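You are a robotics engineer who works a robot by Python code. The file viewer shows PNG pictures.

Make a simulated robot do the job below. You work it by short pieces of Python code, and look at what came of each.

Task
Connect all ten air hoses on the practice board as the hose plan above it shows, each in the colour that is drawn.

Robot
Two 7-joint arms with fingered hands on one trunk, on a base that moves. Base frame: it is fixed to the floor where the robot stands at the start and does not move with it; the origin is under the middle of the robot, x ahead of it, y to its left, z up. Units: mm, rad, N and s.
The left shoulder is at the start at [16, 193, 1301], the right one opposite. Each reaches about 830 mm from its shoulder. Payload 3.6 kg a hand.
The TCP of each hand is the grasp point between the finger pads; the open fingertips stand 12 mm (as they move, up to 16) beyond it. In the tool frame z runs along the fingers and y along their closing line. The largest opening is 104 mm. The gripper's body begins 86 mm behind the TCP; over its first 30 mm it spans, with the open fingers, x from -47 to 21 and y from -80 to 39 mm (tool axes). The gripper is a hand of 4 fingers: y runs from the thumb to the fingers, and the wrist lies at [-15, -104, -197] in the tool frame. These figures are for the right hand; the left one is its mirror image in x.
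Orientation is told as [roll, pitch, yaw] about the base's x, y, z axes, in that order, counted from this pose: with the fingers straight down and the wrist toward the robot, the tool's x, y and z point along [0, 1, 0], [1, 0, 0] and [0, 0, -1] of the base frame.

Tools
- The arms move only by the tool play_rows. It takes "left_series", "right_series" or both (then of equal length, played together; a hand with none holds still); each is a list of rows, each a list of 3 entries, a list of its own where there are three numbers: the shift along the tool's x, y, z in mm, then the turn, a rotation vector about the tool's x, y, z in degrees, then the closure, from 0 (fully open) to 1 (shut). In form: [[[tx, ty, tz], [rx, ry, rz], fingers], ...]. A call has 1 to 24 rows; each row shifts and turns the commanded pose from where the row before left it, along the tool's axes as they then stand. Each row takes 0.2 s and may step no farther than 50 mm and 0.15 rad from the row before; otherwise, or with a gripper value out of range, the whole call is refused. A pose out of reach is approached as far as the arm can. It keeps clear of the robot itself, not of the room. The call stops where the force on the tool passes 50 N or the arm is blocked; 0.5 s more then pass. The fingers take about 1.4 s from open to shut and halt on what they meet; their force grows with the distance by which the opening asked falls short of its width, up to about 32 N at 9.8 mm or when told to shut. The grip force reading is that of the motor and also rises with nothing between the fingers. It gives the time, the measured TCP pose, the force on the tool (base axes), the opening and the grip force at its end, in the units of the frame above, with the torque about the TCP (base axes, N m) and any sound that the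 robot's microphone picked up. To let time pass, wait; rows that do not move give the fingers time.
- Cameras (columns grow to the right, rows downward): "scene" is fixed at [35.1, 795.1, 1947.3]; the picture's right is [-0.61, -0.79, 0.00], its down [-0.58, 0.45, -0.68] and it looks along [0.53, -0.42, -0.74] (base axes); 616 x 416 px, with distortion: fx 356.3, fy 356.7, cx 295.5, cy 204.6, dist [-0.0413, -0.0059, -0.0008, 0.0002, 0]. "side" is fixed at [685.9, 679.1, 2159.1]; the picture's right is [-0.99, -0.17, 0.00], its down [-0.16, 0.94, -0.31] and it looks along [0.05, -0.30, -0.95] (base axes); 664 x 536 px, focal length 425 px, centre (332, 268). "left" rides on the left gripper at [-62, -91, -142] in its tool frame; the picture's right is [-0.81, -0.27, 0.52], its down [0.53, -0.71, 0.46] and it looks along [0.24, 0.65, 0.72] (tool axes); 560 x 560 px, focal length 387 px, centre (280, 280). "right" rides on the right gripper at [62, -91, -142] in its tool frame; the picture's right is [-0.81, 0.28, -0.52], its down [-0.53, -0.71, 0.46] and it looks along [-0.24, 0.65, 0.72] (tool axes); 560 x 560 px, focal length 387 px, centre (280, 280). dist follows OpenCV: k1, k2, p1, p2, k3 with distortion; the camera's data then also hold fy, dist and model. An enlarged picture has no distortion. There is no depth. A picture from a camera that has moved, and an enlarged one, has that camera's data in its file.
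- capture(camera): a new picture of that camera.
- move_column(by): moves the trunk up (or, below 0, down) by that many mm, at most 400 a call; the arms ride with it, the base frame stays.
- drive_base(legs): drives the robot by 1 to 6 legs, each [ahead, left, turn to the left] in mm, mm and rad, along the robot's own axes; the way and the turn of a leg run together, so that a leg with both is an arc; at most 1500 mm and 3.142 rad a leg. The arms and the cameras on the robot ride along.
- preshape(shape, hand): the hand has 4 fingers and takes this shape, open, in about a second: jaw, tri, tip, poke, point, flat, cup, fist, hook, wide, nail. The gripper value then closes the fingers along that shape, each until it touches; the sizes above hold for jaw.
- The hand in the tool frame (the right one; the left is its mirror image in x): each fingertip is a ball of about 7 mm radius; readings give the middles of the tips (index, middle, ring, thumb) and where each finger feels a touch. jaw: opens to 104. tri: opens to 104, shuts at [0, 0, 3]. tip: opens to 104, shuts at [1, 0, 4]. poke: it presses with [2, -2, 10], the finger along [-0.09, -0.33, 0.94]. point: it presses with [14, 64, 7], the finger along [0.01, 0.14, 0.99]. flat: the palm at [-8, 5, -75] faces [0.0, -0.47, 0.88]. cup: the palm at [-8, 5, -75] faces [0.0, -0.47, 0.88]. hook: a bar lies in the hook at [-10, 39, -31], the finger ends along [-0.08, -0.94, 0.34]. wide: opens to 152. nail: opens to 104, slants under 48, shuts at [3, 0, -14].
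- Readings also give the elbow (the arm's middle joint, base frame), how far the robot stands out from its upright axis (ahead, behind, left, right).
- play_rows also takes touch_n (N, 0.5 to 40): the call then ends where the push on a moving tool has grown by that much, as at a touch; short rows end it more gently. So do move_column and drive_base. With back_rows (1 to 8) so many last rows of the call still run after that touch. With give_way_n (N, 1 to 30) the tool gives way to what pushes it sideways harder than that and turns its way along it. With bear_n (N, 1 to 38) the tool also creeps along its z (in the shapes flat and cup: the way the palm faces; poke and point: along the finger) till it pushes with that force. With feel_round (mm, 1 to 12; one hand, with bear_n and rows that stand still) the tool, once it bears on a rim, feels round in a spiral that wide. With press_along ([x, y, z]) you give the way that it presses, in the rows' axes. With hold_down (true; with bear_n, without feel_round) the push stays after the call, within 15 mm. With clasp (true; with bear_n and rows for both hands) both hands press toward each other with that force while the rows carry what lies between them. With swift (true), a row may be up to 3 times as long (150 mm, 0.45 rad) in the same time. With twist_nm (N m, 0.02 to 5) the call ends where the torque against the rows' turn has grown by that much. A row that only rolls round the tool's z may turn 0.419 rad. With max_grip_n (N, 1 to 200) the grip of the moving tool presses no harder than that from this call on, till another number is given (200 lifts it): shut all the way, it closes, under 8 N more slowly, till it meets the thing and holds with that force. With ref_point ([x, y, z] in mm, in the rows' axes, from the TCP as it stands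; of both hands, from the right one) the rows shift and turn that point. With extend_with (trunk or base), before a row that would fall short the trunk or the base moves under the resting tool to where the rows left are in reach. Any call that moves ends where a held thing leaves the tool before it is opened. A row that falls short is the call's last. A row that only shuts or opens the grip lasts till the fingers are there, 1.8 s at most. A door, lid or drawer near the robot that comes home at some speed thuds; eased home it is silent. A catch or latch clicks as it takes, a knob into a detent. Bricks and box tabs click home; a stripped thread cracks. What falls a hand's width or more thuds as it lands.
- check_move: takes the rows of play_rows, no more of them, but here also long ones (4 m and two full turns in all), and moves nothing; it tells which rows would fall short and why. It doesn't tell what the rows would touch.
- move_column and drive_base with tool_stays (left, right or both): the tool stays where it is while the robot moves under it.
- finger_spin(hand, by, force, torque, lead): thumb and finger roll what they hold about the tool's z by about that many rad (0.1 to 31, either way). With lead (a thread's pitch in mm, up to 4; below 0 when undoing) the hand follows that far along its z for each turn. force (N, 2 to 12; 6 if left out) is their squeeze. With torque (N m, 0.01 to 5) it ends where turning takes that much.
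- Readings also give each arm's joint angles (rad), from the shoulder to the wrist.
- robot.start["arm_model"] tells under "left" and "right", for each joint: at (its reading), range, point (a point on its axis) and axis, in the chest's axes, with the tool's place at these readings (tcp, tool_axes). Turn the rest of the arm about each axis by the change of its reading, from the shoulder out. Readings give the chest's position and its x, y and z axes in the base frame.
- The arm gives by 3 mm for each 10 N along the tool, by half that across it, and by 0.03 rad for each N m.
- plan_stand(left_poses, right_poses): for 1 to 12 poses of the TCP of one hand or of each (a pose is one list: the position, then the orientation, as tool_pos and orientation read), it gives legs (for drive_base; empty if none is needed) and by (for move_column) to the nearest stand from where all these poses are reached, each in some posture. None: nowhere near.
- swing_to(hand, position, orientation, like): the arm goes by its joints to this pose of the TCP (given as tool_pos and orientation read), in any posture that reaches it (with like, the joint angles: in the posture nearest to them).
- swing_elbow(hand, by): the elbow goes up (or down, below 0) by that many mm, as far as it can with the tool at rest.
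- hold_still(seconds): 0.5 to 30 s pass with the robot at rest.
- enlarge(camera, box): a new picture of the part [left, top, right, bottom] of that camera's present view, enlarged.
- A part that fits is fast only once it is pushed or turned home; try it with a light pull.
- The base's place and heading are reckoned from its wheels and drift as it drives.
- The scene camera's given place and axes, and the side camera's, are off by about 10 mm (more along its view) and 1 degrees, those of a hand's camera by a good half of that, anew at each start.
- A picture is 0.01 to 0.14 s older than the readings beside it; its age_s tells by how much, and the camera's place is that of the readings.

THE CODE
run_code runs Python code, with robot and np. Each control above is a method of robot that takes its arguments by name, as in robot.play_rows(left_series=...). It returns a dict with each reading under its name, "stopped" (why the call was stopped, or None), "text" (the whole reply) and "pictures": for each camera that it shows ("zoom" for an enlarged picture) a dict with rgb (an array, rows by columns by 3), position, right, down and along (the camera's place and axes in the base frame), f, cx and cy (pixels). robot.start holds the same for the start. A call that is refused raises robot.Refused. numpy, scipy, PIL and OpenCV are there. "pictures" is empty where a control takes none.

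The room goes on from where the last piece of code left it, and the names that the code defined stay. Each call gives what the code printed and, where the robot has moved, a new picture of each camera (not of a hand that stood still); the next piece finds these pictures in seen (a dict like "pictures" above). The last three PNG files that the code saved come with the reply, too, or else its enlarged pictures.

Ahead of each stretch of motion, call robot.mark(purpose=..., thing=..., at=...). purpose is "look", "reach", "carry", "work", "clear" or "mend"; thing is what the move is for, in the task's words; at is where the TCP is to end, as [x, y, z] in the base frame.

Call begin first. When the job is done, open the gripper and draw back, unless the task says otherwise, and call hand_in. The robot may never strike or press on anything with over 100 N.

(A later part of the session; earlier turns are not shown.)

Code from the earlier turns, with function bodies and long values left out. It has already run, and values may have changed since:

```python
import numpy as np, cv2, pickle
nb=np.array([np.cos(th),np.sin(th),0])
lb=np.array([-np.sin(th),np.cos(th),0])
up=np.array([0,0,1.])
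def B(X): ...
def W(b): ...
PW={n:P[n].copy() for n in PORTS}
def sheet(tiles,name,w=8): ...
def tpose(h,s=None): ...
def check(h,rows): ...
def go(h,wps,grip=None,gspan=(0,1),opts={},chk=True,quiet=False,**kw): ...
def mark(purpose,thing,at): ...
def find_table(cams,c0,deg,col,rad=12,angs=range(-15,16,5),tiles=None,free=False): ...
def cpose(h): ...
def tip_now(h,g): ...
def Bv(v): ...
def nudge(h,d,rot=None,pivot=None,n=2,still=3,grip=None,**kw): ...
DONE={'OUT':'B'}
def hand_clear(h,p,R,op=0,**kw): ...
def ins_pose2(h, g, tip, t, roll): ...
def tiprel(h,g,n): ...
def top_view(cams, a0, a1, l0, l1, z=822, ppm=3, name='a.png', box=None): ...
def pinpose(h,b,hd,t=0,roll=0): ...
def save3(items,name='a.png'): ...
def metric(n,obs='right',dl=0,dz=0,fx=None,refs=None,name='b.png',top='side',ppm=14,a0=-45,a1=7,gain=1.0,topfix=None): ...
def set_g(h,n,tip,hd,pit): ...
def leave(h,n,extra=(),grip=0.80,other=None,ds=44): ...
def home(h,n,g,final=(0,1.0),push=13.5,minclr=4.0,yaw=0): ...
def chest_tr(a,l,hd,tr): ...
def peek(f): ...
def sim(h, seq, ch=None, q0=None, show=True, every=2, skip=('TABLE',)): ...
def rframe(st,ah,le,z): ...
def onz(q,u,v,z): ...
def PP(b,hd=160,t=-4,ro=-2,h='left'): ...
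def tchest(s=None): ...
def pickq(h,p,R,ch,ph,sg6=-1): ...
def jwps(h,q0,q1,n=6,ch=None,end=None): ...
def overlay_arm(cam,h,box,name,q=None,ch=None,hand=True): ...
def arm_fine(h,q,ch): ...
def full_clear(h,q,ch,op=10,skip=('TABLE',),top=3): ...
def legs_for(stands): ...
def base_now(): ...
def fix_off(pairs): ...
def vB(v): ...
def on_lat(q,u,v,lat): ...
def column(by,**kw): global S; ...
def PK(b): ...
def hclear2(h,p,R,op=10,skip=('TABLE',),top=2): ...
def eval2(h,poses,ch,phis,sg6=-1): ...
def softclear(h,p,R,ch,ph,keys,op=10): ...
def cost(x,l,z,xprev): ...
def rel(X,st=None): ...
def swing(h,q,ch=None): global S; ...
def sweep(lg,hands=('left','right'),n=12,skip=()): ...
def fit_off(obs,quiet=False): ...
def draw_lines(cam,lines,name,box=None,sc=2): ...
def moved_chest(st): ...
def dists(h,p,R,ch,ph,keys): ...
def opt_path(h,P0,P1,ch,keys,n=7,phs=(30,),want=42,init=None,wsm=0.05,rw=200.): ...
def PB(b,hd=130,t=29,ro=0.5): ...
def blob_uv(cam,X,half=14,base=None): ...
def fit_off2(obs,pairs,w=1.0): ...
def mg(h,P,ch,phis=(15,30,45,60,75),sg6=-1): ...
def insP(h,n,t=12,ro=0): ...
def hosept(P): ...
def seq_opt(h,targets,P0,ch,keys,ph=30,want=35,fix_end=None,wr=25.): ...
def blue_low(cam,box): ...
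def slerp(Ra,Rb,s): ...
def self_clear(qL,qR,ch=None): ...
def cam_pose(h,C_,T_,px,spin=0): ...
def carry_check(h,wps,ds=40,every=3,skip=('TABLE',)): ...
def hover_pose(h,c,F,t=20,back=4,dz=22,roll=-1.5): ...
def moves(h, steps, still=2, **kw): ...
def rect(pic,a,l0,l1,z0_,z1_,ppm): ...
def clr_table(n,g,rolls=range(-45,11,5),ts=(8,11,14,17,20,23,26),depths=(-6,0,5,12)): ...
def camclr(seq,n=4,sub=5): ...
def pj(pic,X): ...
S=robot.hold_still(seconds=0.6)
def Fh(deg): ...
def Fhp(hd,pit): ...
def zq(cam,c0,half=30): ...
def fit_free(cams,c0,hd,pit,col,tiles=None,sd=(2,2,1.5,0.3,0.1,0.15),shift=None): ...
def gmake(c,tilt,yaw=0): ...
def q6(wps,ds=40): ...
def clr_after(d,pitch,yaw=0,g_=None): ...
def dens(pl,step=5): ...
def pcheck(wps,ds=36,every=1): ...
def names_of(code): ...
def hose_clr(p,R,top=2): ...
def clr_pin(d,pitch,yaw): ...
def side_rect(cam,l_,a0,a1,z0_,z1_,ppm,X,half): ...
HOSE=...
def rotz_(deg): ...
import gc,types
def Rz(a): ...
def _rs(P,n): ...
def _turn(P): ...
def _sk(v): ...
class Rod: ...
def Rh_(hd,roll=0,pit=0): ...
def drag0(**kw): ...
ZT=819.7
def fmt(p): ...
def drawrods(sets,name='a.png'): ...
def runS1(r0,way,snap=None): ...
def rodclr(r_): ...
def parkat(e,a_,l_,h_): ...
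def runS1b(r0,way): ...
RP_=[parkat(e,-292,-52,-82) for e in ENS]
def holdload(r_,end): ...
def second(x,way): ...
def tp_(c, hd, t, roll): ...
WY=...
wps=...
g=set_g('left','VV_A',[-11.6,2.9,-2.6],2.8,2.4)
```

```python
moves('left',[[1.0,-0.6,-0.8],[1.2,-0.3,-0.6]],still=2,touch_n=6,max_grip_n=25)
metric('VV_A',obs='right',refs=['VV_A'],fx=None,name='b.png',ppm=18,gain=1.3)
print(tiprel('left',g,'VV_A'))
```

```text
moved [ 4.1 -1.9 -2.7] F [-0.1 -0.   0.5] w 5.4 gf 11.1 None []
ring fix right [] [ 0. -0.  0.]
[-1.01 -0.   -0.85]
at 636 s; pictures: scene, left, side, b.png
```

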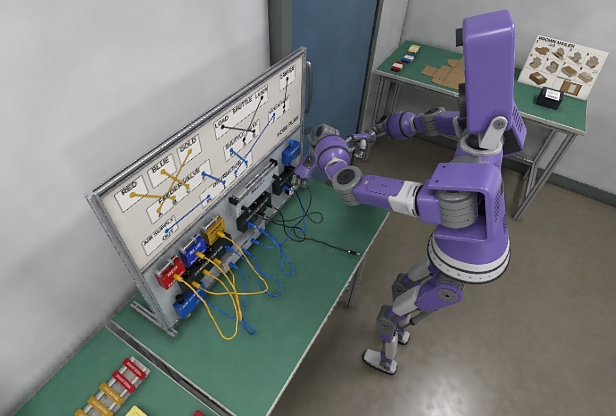

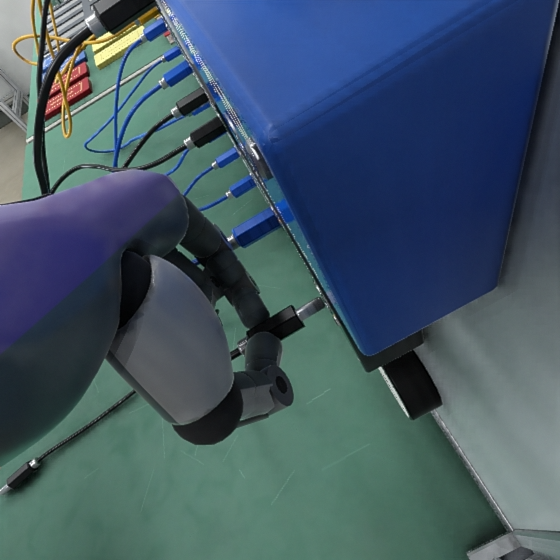

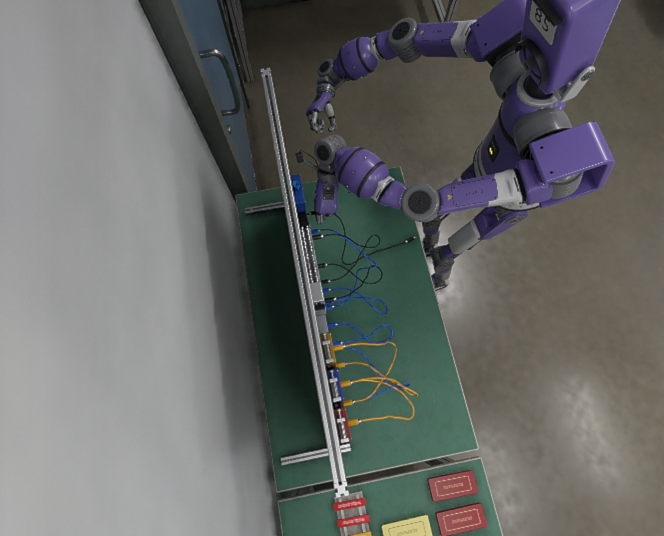

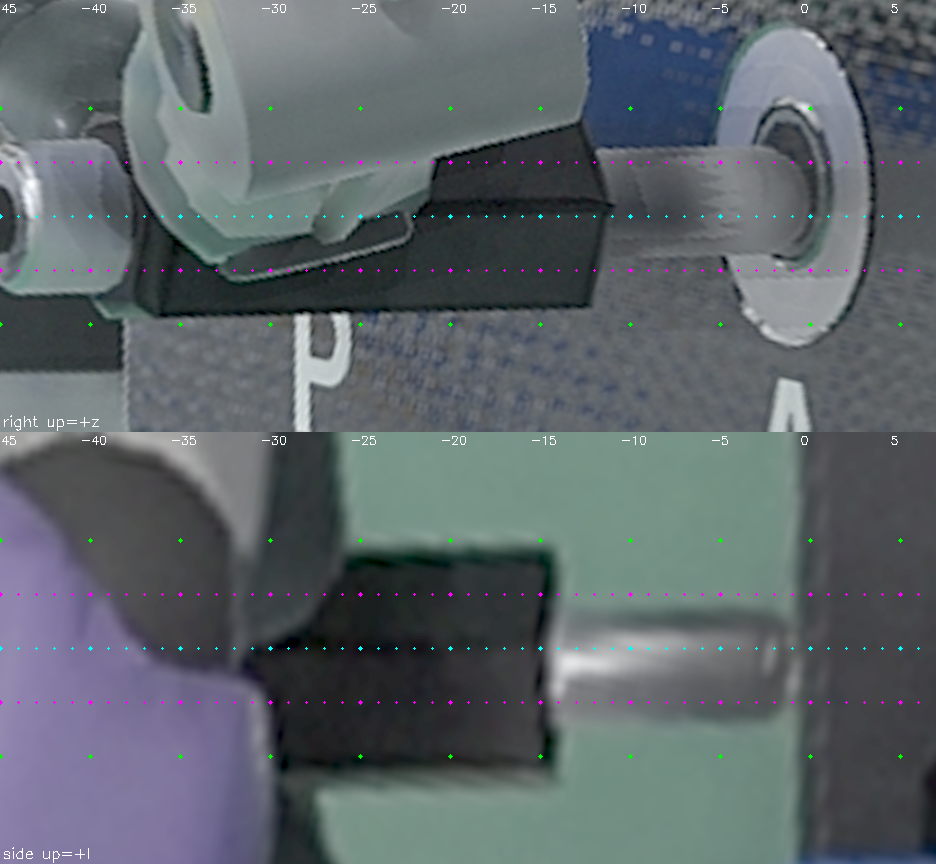

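```python
moves('left',[[0.1,1.0,0.7],[1.5,0.1,0.1],[2.0,0,0.1],[1.6,0,0.1]],still=2,touch_n=8,max_grip_n=26)
metric('VV_A',obs='right',refs=['VV_A'],fx=None,name='b.png',ppm=18,gain=1.3)
print(tiprel('left',g,'VV_A'))
```

```text
moved [2.8 2.3 0.8] F [-6.6  0.8 -0.5] w 5.0 gf 26.0 None []
ring fix right [] [ 0. -0.  0.]
[ 1.84  2.32 -0.11]
at 638 s; pictures: scene, left, side, b.png
```

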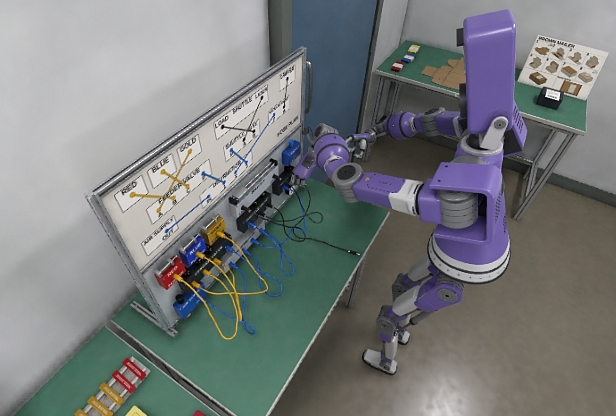

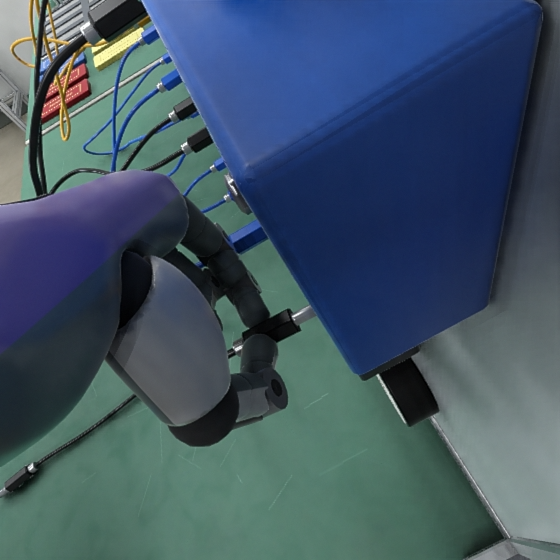

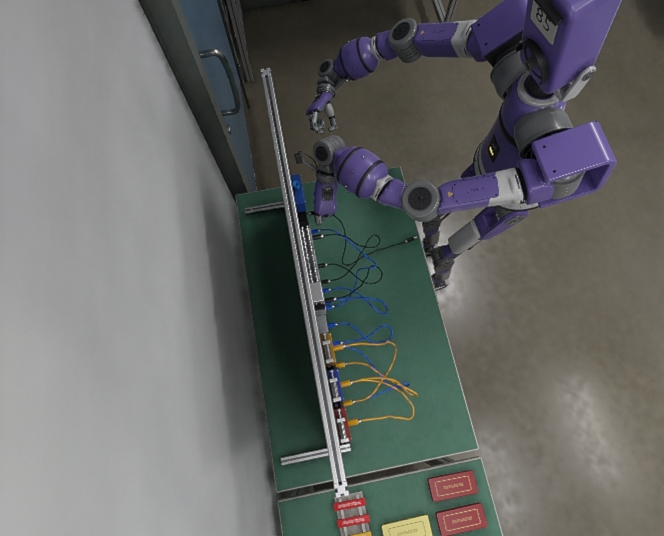

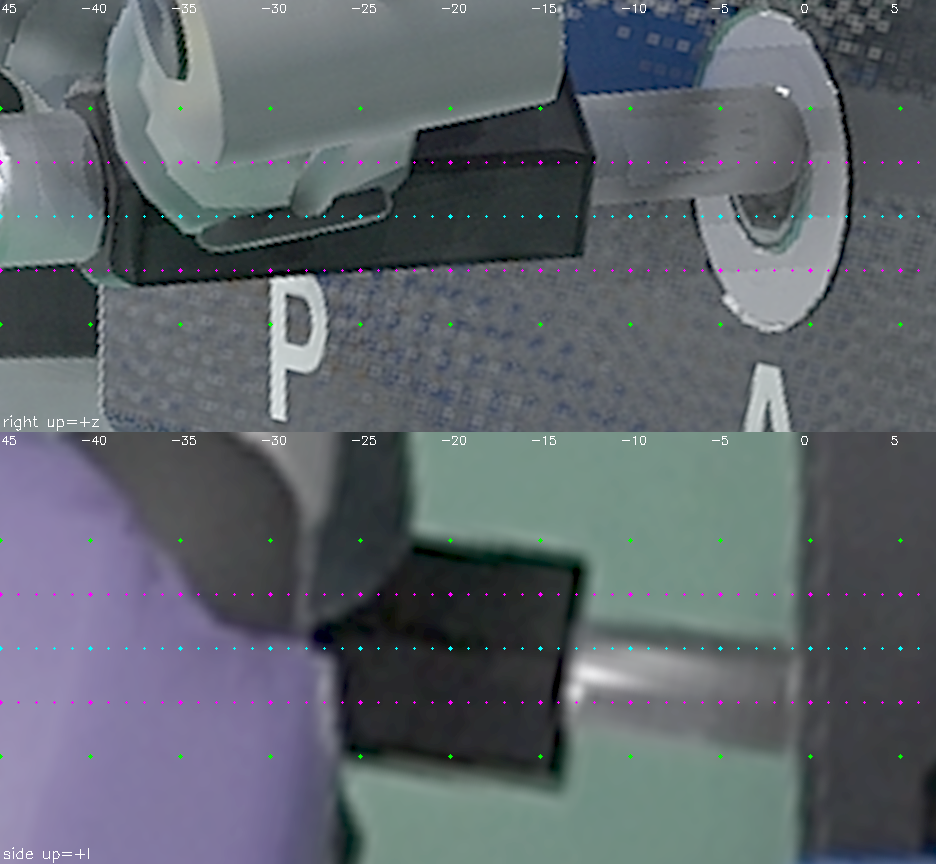

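```python
mark('mend','black hose plug at VACUUM VALVE A, tip on the rim',PW['VV_A']-nb*34)
moves('left',[[-2.5,0,0],[-2.2,0,0]],still=2,max_grip_n=26)
metric('VV_A',obs='right',refs=['VV_A'],fx=None,name='b.png',ppm=18,gain=1.3)
print(tiprel('left',g,'VV_A'),S['left_fingertips'],S['left_joint angles'],S['chest position'])
```

```text
moved [-3.  -0.5  1.2] F [ 0.3 -0.1 -0.3] w 5.2 gf 11.8 None []
ring fix right [('VV_A', 64)] [ 1.23 -0.74 -1.68]
[-1.14  1.87  1.15] [[-4.7, 8.0, -14.9], [8.8, -2.0, -59.4], [24.8, -4.1, -66.2], [-1.8, -13.6, -14.9]] [1.388, -0.019, -1.363, 0.939, 0.623, -1.85, 2.436] [266.2, -105.1, 1302.5]
at 639 s; pictures: scene, side, b.png
```

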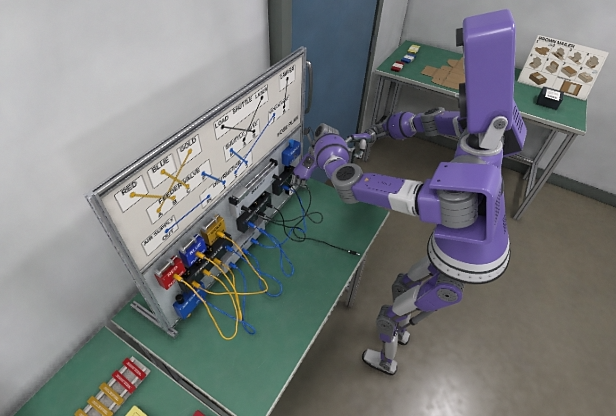

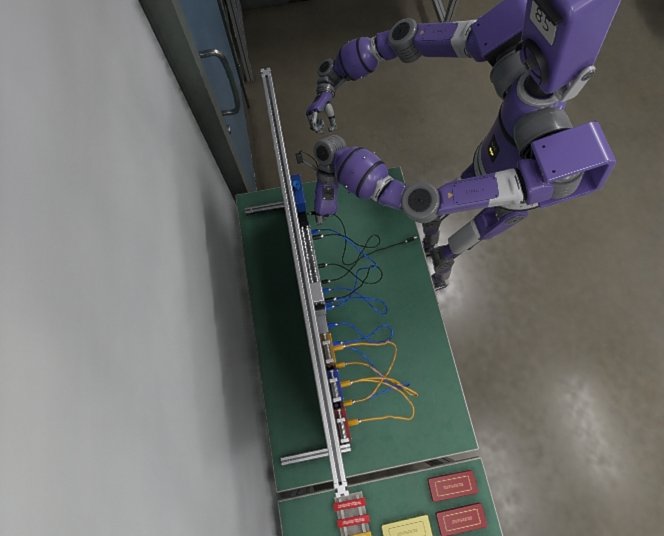

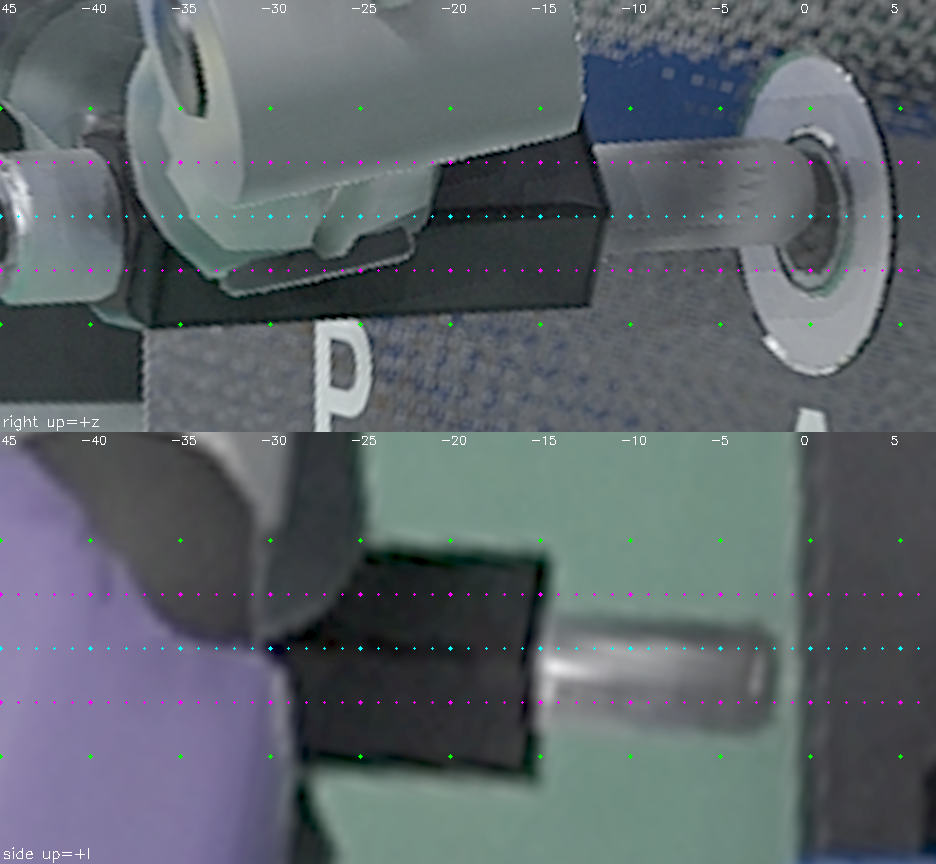

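```python
g=set_g('left','VV_A',[-1.7,-1.3,1.3],-2,2.3)
pc,Rc=cpose('left'); pm,Rm=tpose('left'); print('meas-cmd',np.round(Bv(pm-pc),1))
nudge('left',[0,1.1,-1.1],rot=[0,0.6,0.8],pivot=tip_now('left',g),n=2,still=2,max_grip_n=26)
pc,Rc=cpose('left'); pm,Rm=tpose('left'); print('meas-cmd',np.round(Bv(pm-pc),1))
metric('VV_A',obs='right',refs=['VV_A'],fx=None,name='b.png',ppm=18,gain=1.3)
print(tiprel('left',g,'VV_A'),S['left_fingertips'],S['left_joint angles'],S['chest position'])
```

```text
meas-cmd [-1.3 -0.4  0.4]
moved [-0.56  0.22 -2.5 ] F [ 0.15 -0.1  -0.14] gf 11.3 w 5.3 tips [-4.6, 7.9, -14.1] [-3.5, -11.6, -14.8]  []
meas-cmd [-1.4 -1.  -1.3]
ring fix right [] [ 0. -0.  0.]
[-2.05 -0.8  -1.82] [[-4.6, 7.9, -14.1], [8.8, -2.0, -59.4], [24.8, -4.1, -66.2], [-3.5, -11.6, -14.8]] [1.389, -0.033, -1.358, 0.904, 0.63, -1.848, 2.424] [266.1, -105.0, 1302.4]
at 640 s; pictures: scene, side, b.png
```

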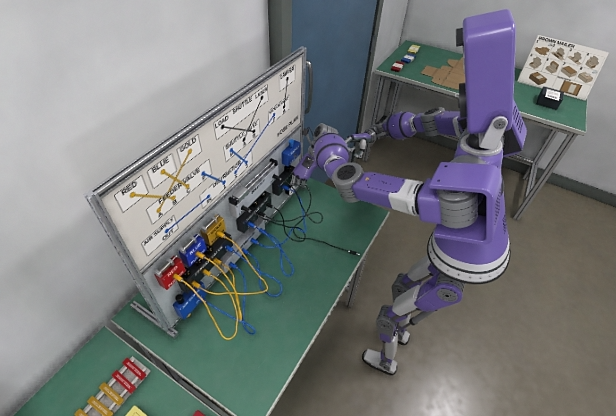

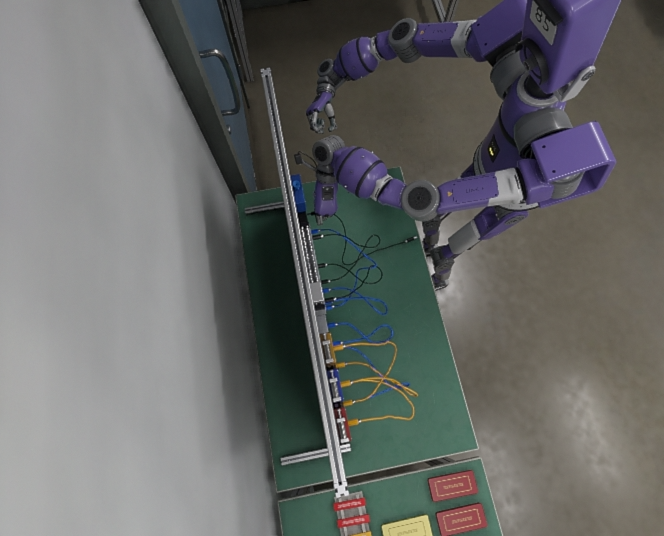

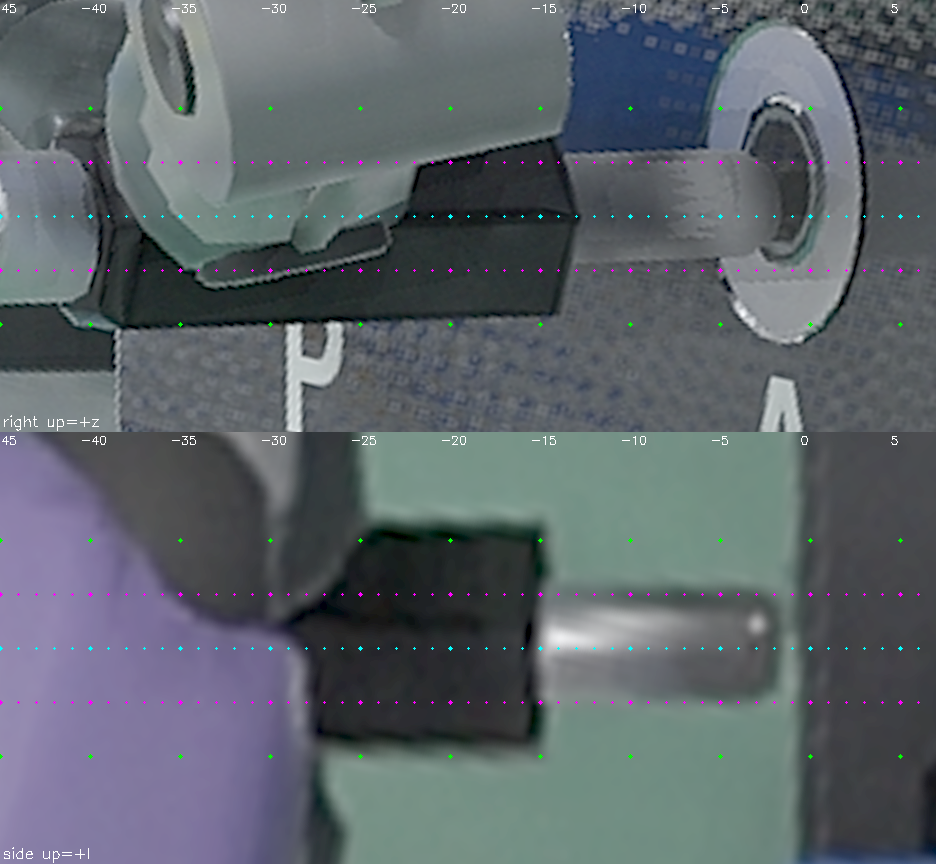

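```python
mark('work','black hose plug into VACUUM VALVE A',PW['VV_A']-nb*20)
g=set_g('left','VV_A',[-1.6,-0.5,-1.05],-0.8,1.7)
moves('left',[[1.0,0.3,0.3],[1.8,0,0.1],[1.8,0,0.1],[1.4,0,0.1]],still=2,touch_n=5,max_grip_n=26)
pc,Rc=cpose('left'); pm,Rm=tpose('left'); print('meas-cmd',np.round(Bv(pm-pc),1))
metric('VV_A',obs='right',refs=['VV_A'],fx=None,name='b.png',ppm=18,gain=1.3)
print(tiprel('left',g,'VV_A'),S['left_fingertips'],S['left_joint angles'])
```

```text
moved [6.5 0.7 0.8] F [-1.8  0.8 -1.4] w 4.5 gf 13.0 None []
meas-cmd [-1.3 -0.4 -1.1]
ring fix right [] [ 0. -0.  0.]
[ 4.9   0.26 -0.25] [[-4.7, 8.0, -13.4], [9.0, -1.6, -57.7], [24.8, -4.1, -66.2], [-3.5, -11.6, -14.8]] [1.457, -0.038, -1.491, 0.862, 0.775, -1.789, 2.456]
at 642 s; pictures: scene, left, side, b.png
```

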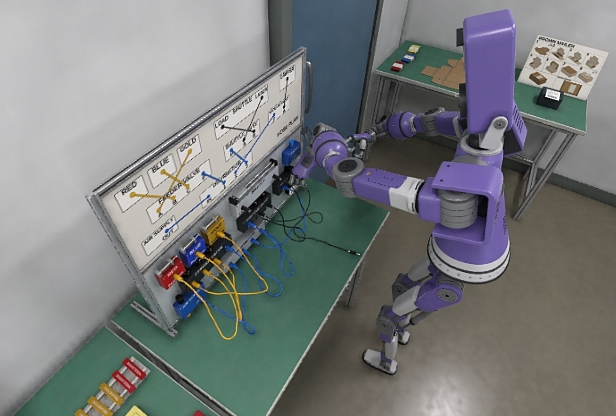

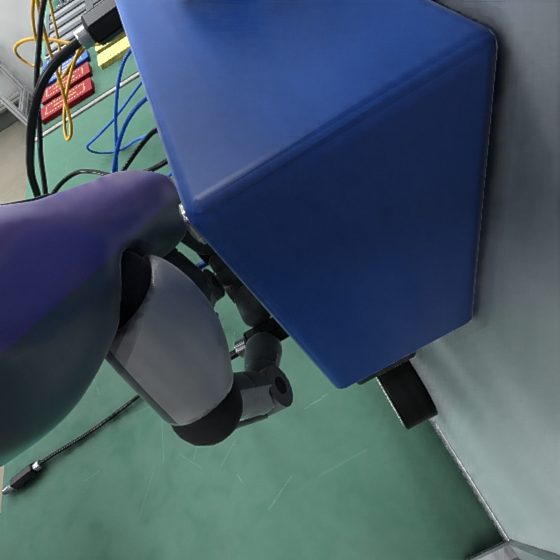

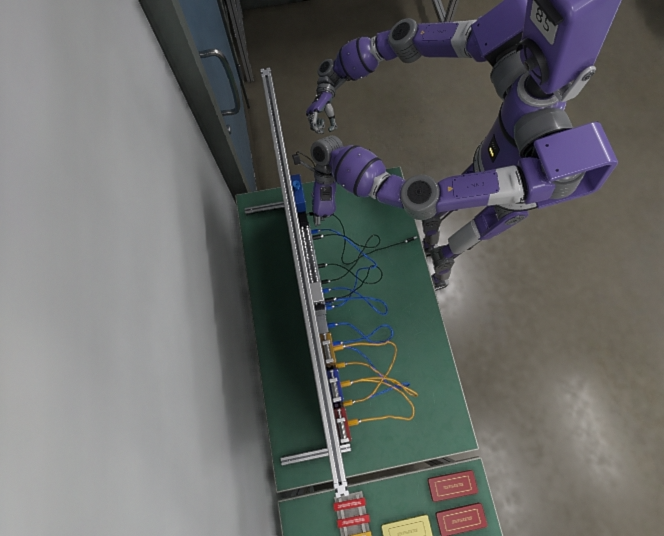

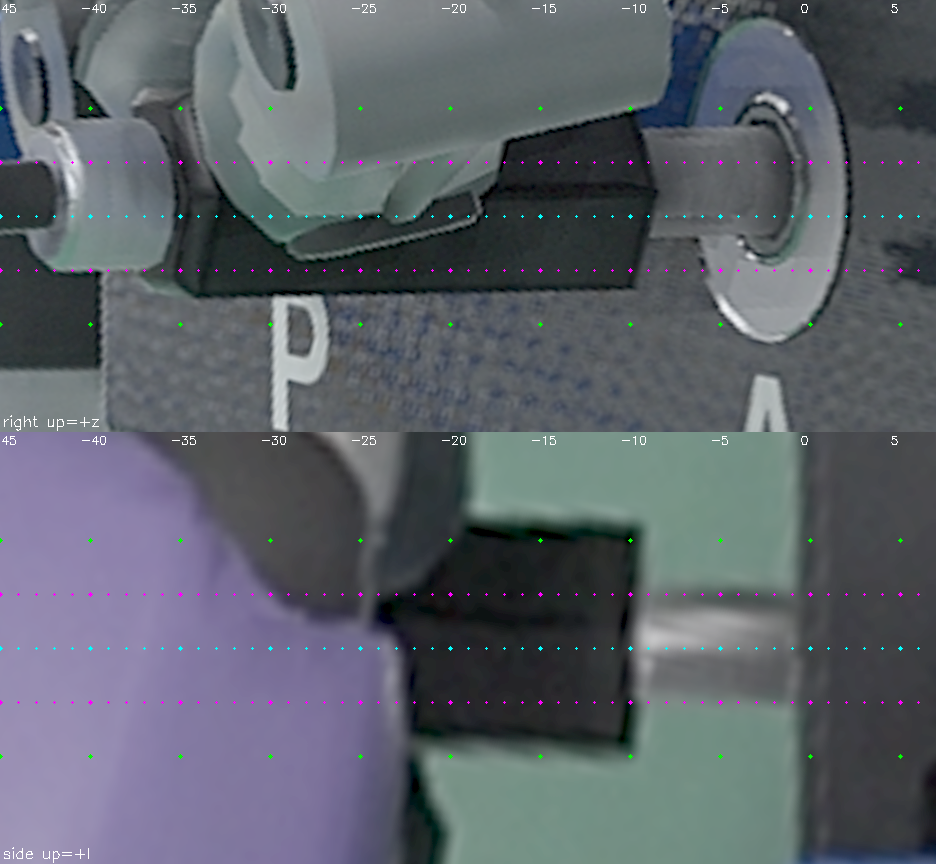

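```python
g=set_g('left','VV_A',[3.7,0,0],-1.0,1.0)
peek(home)
pm,Rm=tpose('left')
for d_ in (0,5,9,12): print(d_,hand_clear('left',pm+nb*d_,Rm,top=3))
```

```text
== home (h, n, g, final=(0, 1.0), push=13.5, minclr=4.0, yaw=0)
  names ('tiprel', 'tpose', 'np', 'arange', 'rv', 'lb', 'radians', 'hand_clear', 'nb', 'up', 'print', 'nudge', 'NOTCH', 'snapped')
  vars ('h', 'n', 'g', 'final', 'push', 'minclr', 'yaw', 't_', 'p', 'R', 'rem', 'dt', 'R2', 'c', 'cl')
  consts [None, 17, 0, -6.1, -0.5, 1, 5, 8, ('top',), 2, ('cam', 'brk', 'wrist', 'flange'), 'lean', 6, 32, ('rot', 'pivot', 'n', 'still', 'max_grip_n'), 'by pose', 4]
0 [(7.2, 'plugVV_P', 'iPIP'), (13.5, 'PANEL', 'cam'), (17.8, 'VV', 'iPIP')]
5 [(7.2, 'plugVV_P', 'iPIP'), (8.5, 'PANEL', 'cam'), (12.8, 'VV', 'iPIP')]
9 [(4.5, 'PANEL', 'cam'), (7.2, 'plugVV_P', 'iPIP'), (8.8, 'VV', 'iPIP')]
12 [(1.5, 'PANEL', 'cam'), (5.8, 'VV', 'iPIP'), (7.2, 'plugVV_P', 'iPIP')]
at 642 s; pictures: none, as the robot has not moved
```

```python
r=home('left','VV_A',g,final=(0,0.3),push=16.5,minclr=5)
print(r)
metric('VV_A',obs='right',refs=['VV_A'],fx=None,name='b.png',ppm=18,gain=1.3)
print(tiprel('left',g,'VV_A'),S['left_fingertips'],S['left_joint angles'])
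```

```text
lean -2.0 [(5.9, 'PANEL', 'cam'), (27.4, 'CUP', 'flange')]
moved [12.02 -0.81  1.3 ] F [-14.65   1.84  -0.29] gf 31.9 w 4.9 tips [-4.1, 9.1, -13.5] [-1.5, -12.2, -15.3]  ['heard: snap']
by pose [15.29 -0.78  2.5 ] [(6.8, 'VV', 'iPIP'), (7.6, 'PANEL', 'cam'), (7.8, 'plugVV_P', 'iPIP')]
True
ring fix right [] [ 0. -0.  0.]
[15.29 -0.78  2.5 ] [[-4.1, 9.1, -13.5], [8.8, -1.4, -58.9], [24.8, -4.1, -66.2], [-1.5, -12.2, -15.3]] [1.461, -0.072, -1.492, 0.782, 0.749, -1.735, 2.44]
at 644 s; pictures: scene, left, side, b.png
```

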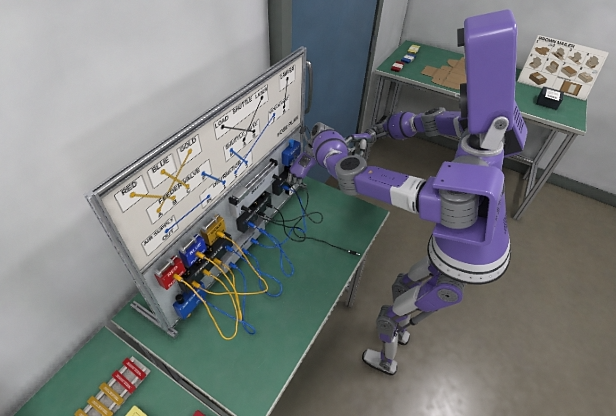

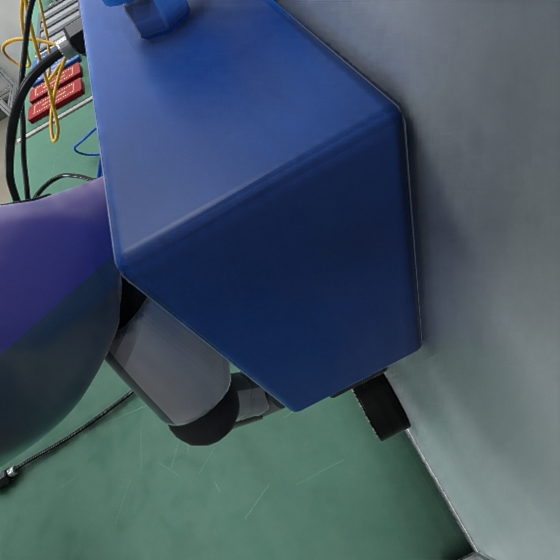

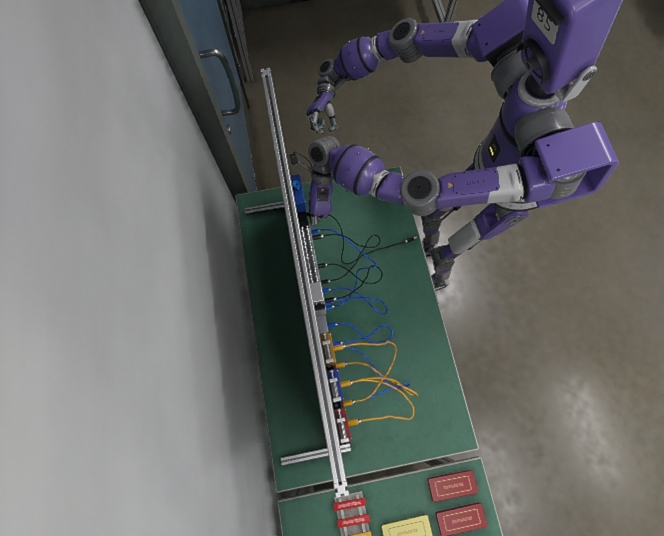

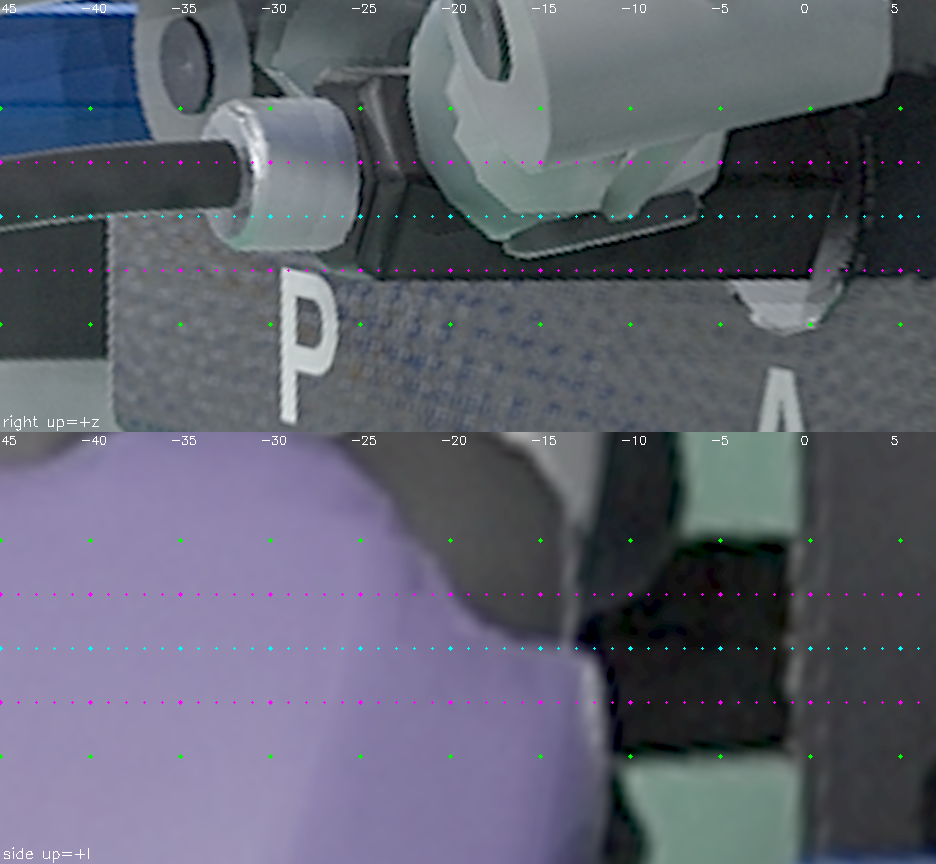

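```python
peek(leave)
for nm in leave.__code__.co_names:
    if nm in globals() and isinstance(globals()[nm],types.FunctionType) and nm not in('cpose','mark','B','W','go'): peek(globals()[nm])
pm,Rm=tpose('left')
for op in (0,10,20): print(op,hand_clear('left',pm-nb*4,Rm,op=op,top=3))
```

```text
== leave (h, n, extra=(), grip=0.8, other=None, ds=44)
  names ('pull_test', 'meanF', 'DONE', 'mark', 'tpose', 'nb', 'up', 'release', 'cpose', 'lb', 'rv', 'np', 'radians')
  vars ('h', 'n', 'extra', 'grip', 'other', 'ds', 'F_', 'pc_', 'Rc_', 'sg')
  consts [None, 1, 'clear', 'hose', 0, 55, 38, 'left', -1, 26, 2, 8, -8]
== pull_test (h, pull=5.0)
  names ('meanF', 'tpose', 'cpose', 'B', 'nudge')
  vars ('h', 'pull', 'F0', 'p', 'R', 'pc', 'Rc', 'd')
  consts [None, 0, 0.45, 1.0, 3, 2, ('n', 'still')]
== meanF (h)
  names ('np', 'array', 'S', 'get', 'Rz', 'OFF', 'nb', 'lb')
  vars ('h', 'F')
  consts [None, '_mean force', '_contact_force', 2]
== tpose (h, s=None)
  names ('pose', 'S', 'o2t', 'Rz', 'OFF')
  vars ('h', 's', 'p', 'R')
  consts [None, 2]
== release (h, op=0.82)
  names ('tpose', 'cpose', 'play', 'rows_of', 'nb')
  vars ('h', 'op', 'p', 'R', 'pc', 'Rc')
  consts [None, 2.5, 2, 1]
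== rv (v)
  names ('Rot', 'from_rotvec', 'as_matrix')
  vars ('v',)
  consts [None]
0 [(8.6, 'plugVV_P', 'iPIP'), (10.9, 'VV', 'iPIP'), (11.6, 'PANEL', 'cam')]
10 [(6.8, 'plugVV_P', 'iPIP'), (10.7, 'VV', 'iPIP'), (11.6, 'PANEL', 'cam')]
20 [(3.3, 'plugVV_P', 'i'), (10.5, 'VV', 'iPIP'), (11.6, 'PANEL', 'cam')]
at 644 s; pictures: none, as the robot has not moved
```

```python
wp_leave=leave('left','VV_A')
print(DONE)
metric('VV_A',obs='right',refs=['VV_A'],fx=None,name='b.png',ppm=18,gain=1.3)
top_view(['side'],-420,30,-350,300,z=826,ppm=1.5,name='a.png')
```

```text
moved [-1.8  -0.48  1.1 ] F [ 4.11  1.   -2.85] gf 31.9 w 4.7 tips [-4.1, 9.1, -13.5] [-3.1, -12.2, -15.4]  []
{'OUT': 1, 'IN': 1, 'FV_A': 1, 'FV_B': 1, 'FV_C': 1, 'BLUE': 1, 'GOLD': 1, 'RED': 1, 'D1': 1, 'FV_P': 1, 'D2': 1, 'D3': 1, 'SV_P': 1, 'SV_A': 1, 'SV_B': 1, 'LOAD': 1, 'LASER': 1, 'VV_P': 1, 'VV_A': 1}
ring fix right [] [ 0. -0.  0.]
at 646 s; pictures: scene, left, side, b.png, a.png
```

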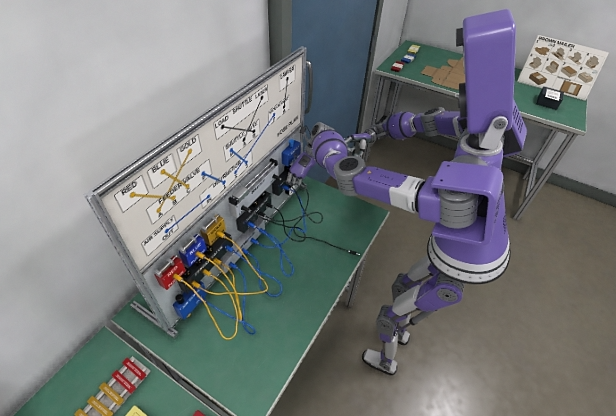

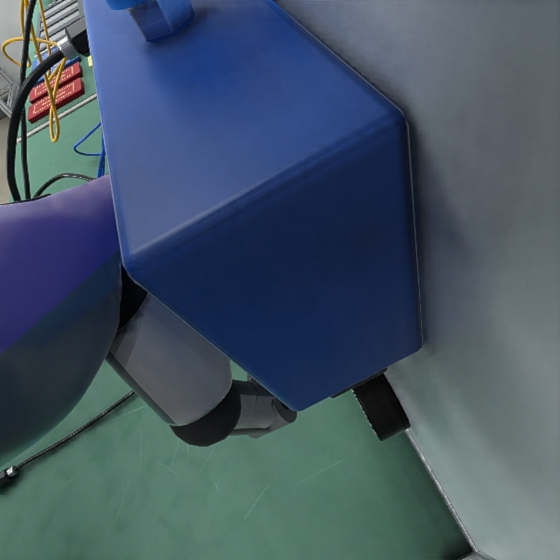

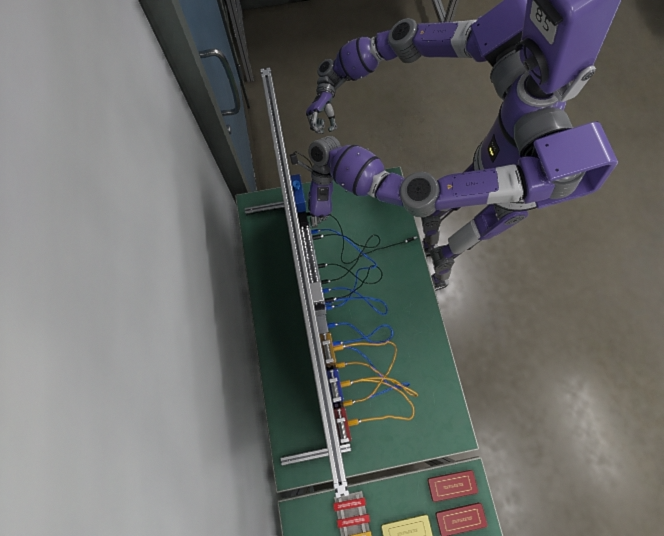

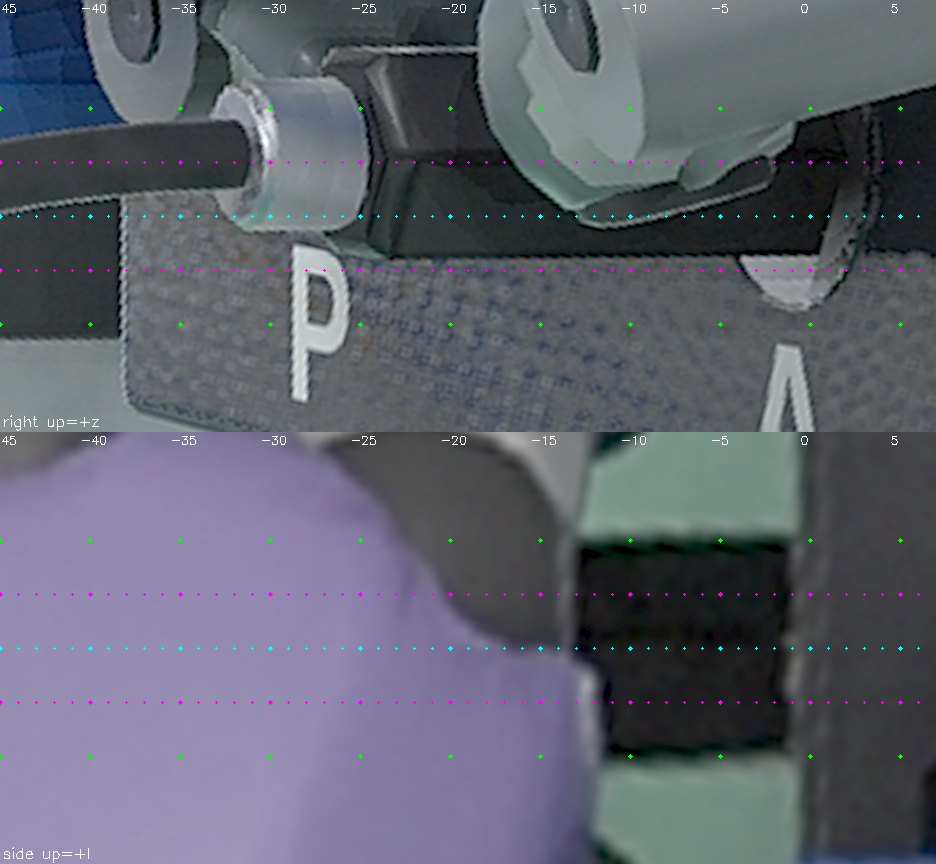

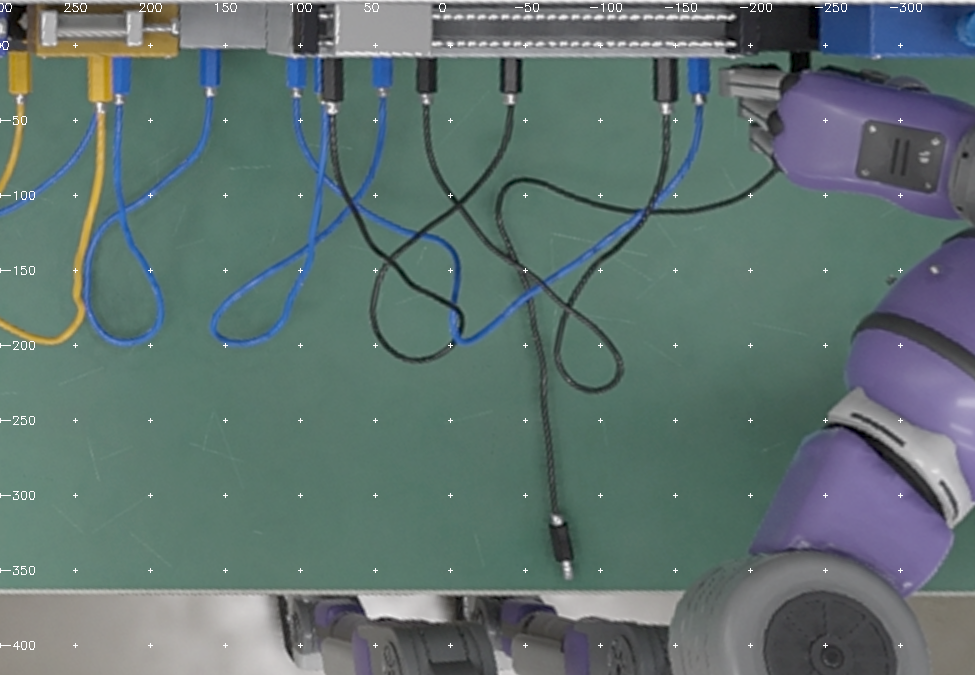

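```python
tiles=[]
cZ,FZ=find_table(['side','scene'],W([-331,-74,825.47]),-168,'K',rad=6,angs=range(-10,11,5),tiles=tiles)
sheet(tiles,'a.png',900)
XS=runS1b(RP_[0],[(c,Rh_(h)) for c,h,_,_ in WY]+[([-50,-160,158],Rh_(0,3)),([-12,-160,158],Rh_(0,3))])
Xn=XS[0].nodes(); Xd,_=_rs(Xn[6:-1],70)
HOSE['K3']=np.array([W(x+[0,0,ZT]) for x in Xd])
pc,Rc=cpose('left')
ph,Rhv=hover_pose('left',cZ,FZ,t=12,back=6.5,roll=0)
wps=[(pc-nb*20+up*5,Rc),pinpose('left',[-70,-178,1003],-14,14,8),pinpose('left',[-175,-205,990],-58,13,6),pinpose('left',[-290,-160,925],-122,12,0),pinpose('left',[-325,-85,872],-162,12,0),(ph,Rhv)]
rows=pcheck(wps,ds=44,every=1)
print(check('left',rows))
```

```text
plug [-331.6   -74.19  825.46] hdg -169.5 pitch 0.0 roll -8 score 0.60 inl 89/256
0 [ -32. -161.  974.] [(2, 'plugVV_A', 'i')] [(7, 'K3', 'i'), (16, 'B1', 'i')]
1 [ -57. -172.  983.] [(17, 'plugVV_A', 'i')] [(14, 'K3', 'i'), (30, 'B1', 'iPIP')]
2 [ -76. -181.  987.] [(33, 'plugVV_A', 'iDIP')] [(23, 'K3', 'iDIP'), (40, 'B1', 'iPIP')]
3 [ -94. -186.  985.] [(44, 'plugVV_A', 'iDIP')] [(29, 'K3', 'iDIP'), (47, 'B1', 'iPIP')]
4 [-111. -190.  983.] [(54, 'plugVV_A', 'iPIP')] [(37, 'K3', 'iDIP'), (55, 'B1', 'iPIP')]
5 [-128. -195.  981.] [(62, 'plugVV_A', 'iPIP')] [(45, 'K3', 'iPIP'), (66, 'B1', 'iPIP')]
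6 [-145. -199.  979.] [(72, 'plugVV_A', 'iPIP')] [(52, 'K3', 'iPIP'), (78, 'B1', 'iPIP')]
7 [-163. -203.  977.] [(84, 'plugVV_A', 'iPIP')] [(63, 'K3', 'iPIP'), (91, 'B1', 'iPIP')]
8 [-179. -204.  973.] [(96, 'plugVV_A', 'iPIP')] [(72, 'K3', 'iPIP'), (93, 'K1', 'rPIP')]
9 [-192. -200.  966.] [(105, 'plugVV_A', 'iPIP')] [(78, 'K3', 'iPIP'), (88, 'K1', 'palm')]
10 [-204. -195.  959.] [(115, 'plugVV_A', 'iPIP')] [(81, 'K1', 'palm'), (84, 'K3', 'iPIP')]
11 [-217. -190.  952.] [(126, 'plugVV_A', 'iPIP')] [(77, 'K1', 'palm'), (91, 'K3', 'iPIP')]
12 [-230. -185.  945.] [(138, 'plugVV_A', 'iPIP')] [(73, 'K1', 'palm'), (101, 'K3', 'iPIP')]
13 [-243. -179.  937.] [(151, 'plugVV_A', 'iPIP')] [(72, 'K1', 'palm'), (111, 'K3', 'iPIP')]
14 [-255. -174.  930.] [(165, 'plugVV_A', 'iPIP')] [(72, 'K1', 'palm'), (122, 'K3', 'iPIP')]
15 [-268. -169.  923.] [(180, 'plugVV_A', 'iPIP')] [(73, 'K1', 'palm'), (131, 'B1', 'palm')]
16 [-281. -164.  916.] [(194, 'plugVV_A', 'palm')] [(75, 'K1', 'palm'), (128, 'K3', 'rPIP')]
17 [-291. -156.  908.] [(202, 'plugVV_A', 'palm')] [(75, 'K1', 'palm'), (124, 'K3', 'rPIP')]
18 [-298. -143.  898.] [(206, 'plugVV_P', 'palm')] [(69, 'K1', 'palm'), (115, 'K3', 'rPIP')]
19 [-304. -130.  889.] [(210, 'plugVV_P', 'palm')] [(63, 'K1', 'palm'), (106, 'K3', 'rPIP')]
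20 [-311. -116.  879.] [(215, 'plugVV_P', 'palm')] [(60, 'K1', 'palm'), (99, 'K3', 'rPIP')]
21 [-317. -103.  870.] [(222, 'plugVV_P', 'palm')] [(60, 'K1', 'palm'), (94, 'K3', 'rPIP')]
22 [-323.  -89.  860.] [(220, 'plugSV_B', 'wrist')] [(61, 'K1', 'palm'), (91, 'K3', 'rPIP')]
23 [-325.  -77.  843.] [(204, 'plugSV_A', 'wrist')] [(62, 'K1', 'palm'), (76, 'K2', 'wrist')]
24 [-325.  -73.  835.] [(198, 'plugSV_A', 'wrist')] [(60, 'K1', 'flange'), (68, 'K2', 'wrist')]
q6 (np.float64(-1.85), 49.0, 2.4, 25)
(True, 'every row is in reach\nleft fingertips at the last pose, as now bent (base frame): [[483.0, 91.0, 850.0], [489.0, 118.0, 881.0], [501.0, 131.0, 885.0], [465.0, 121.0, 850.0]]')
at 646 s; pictures: scene, side, a.png
```

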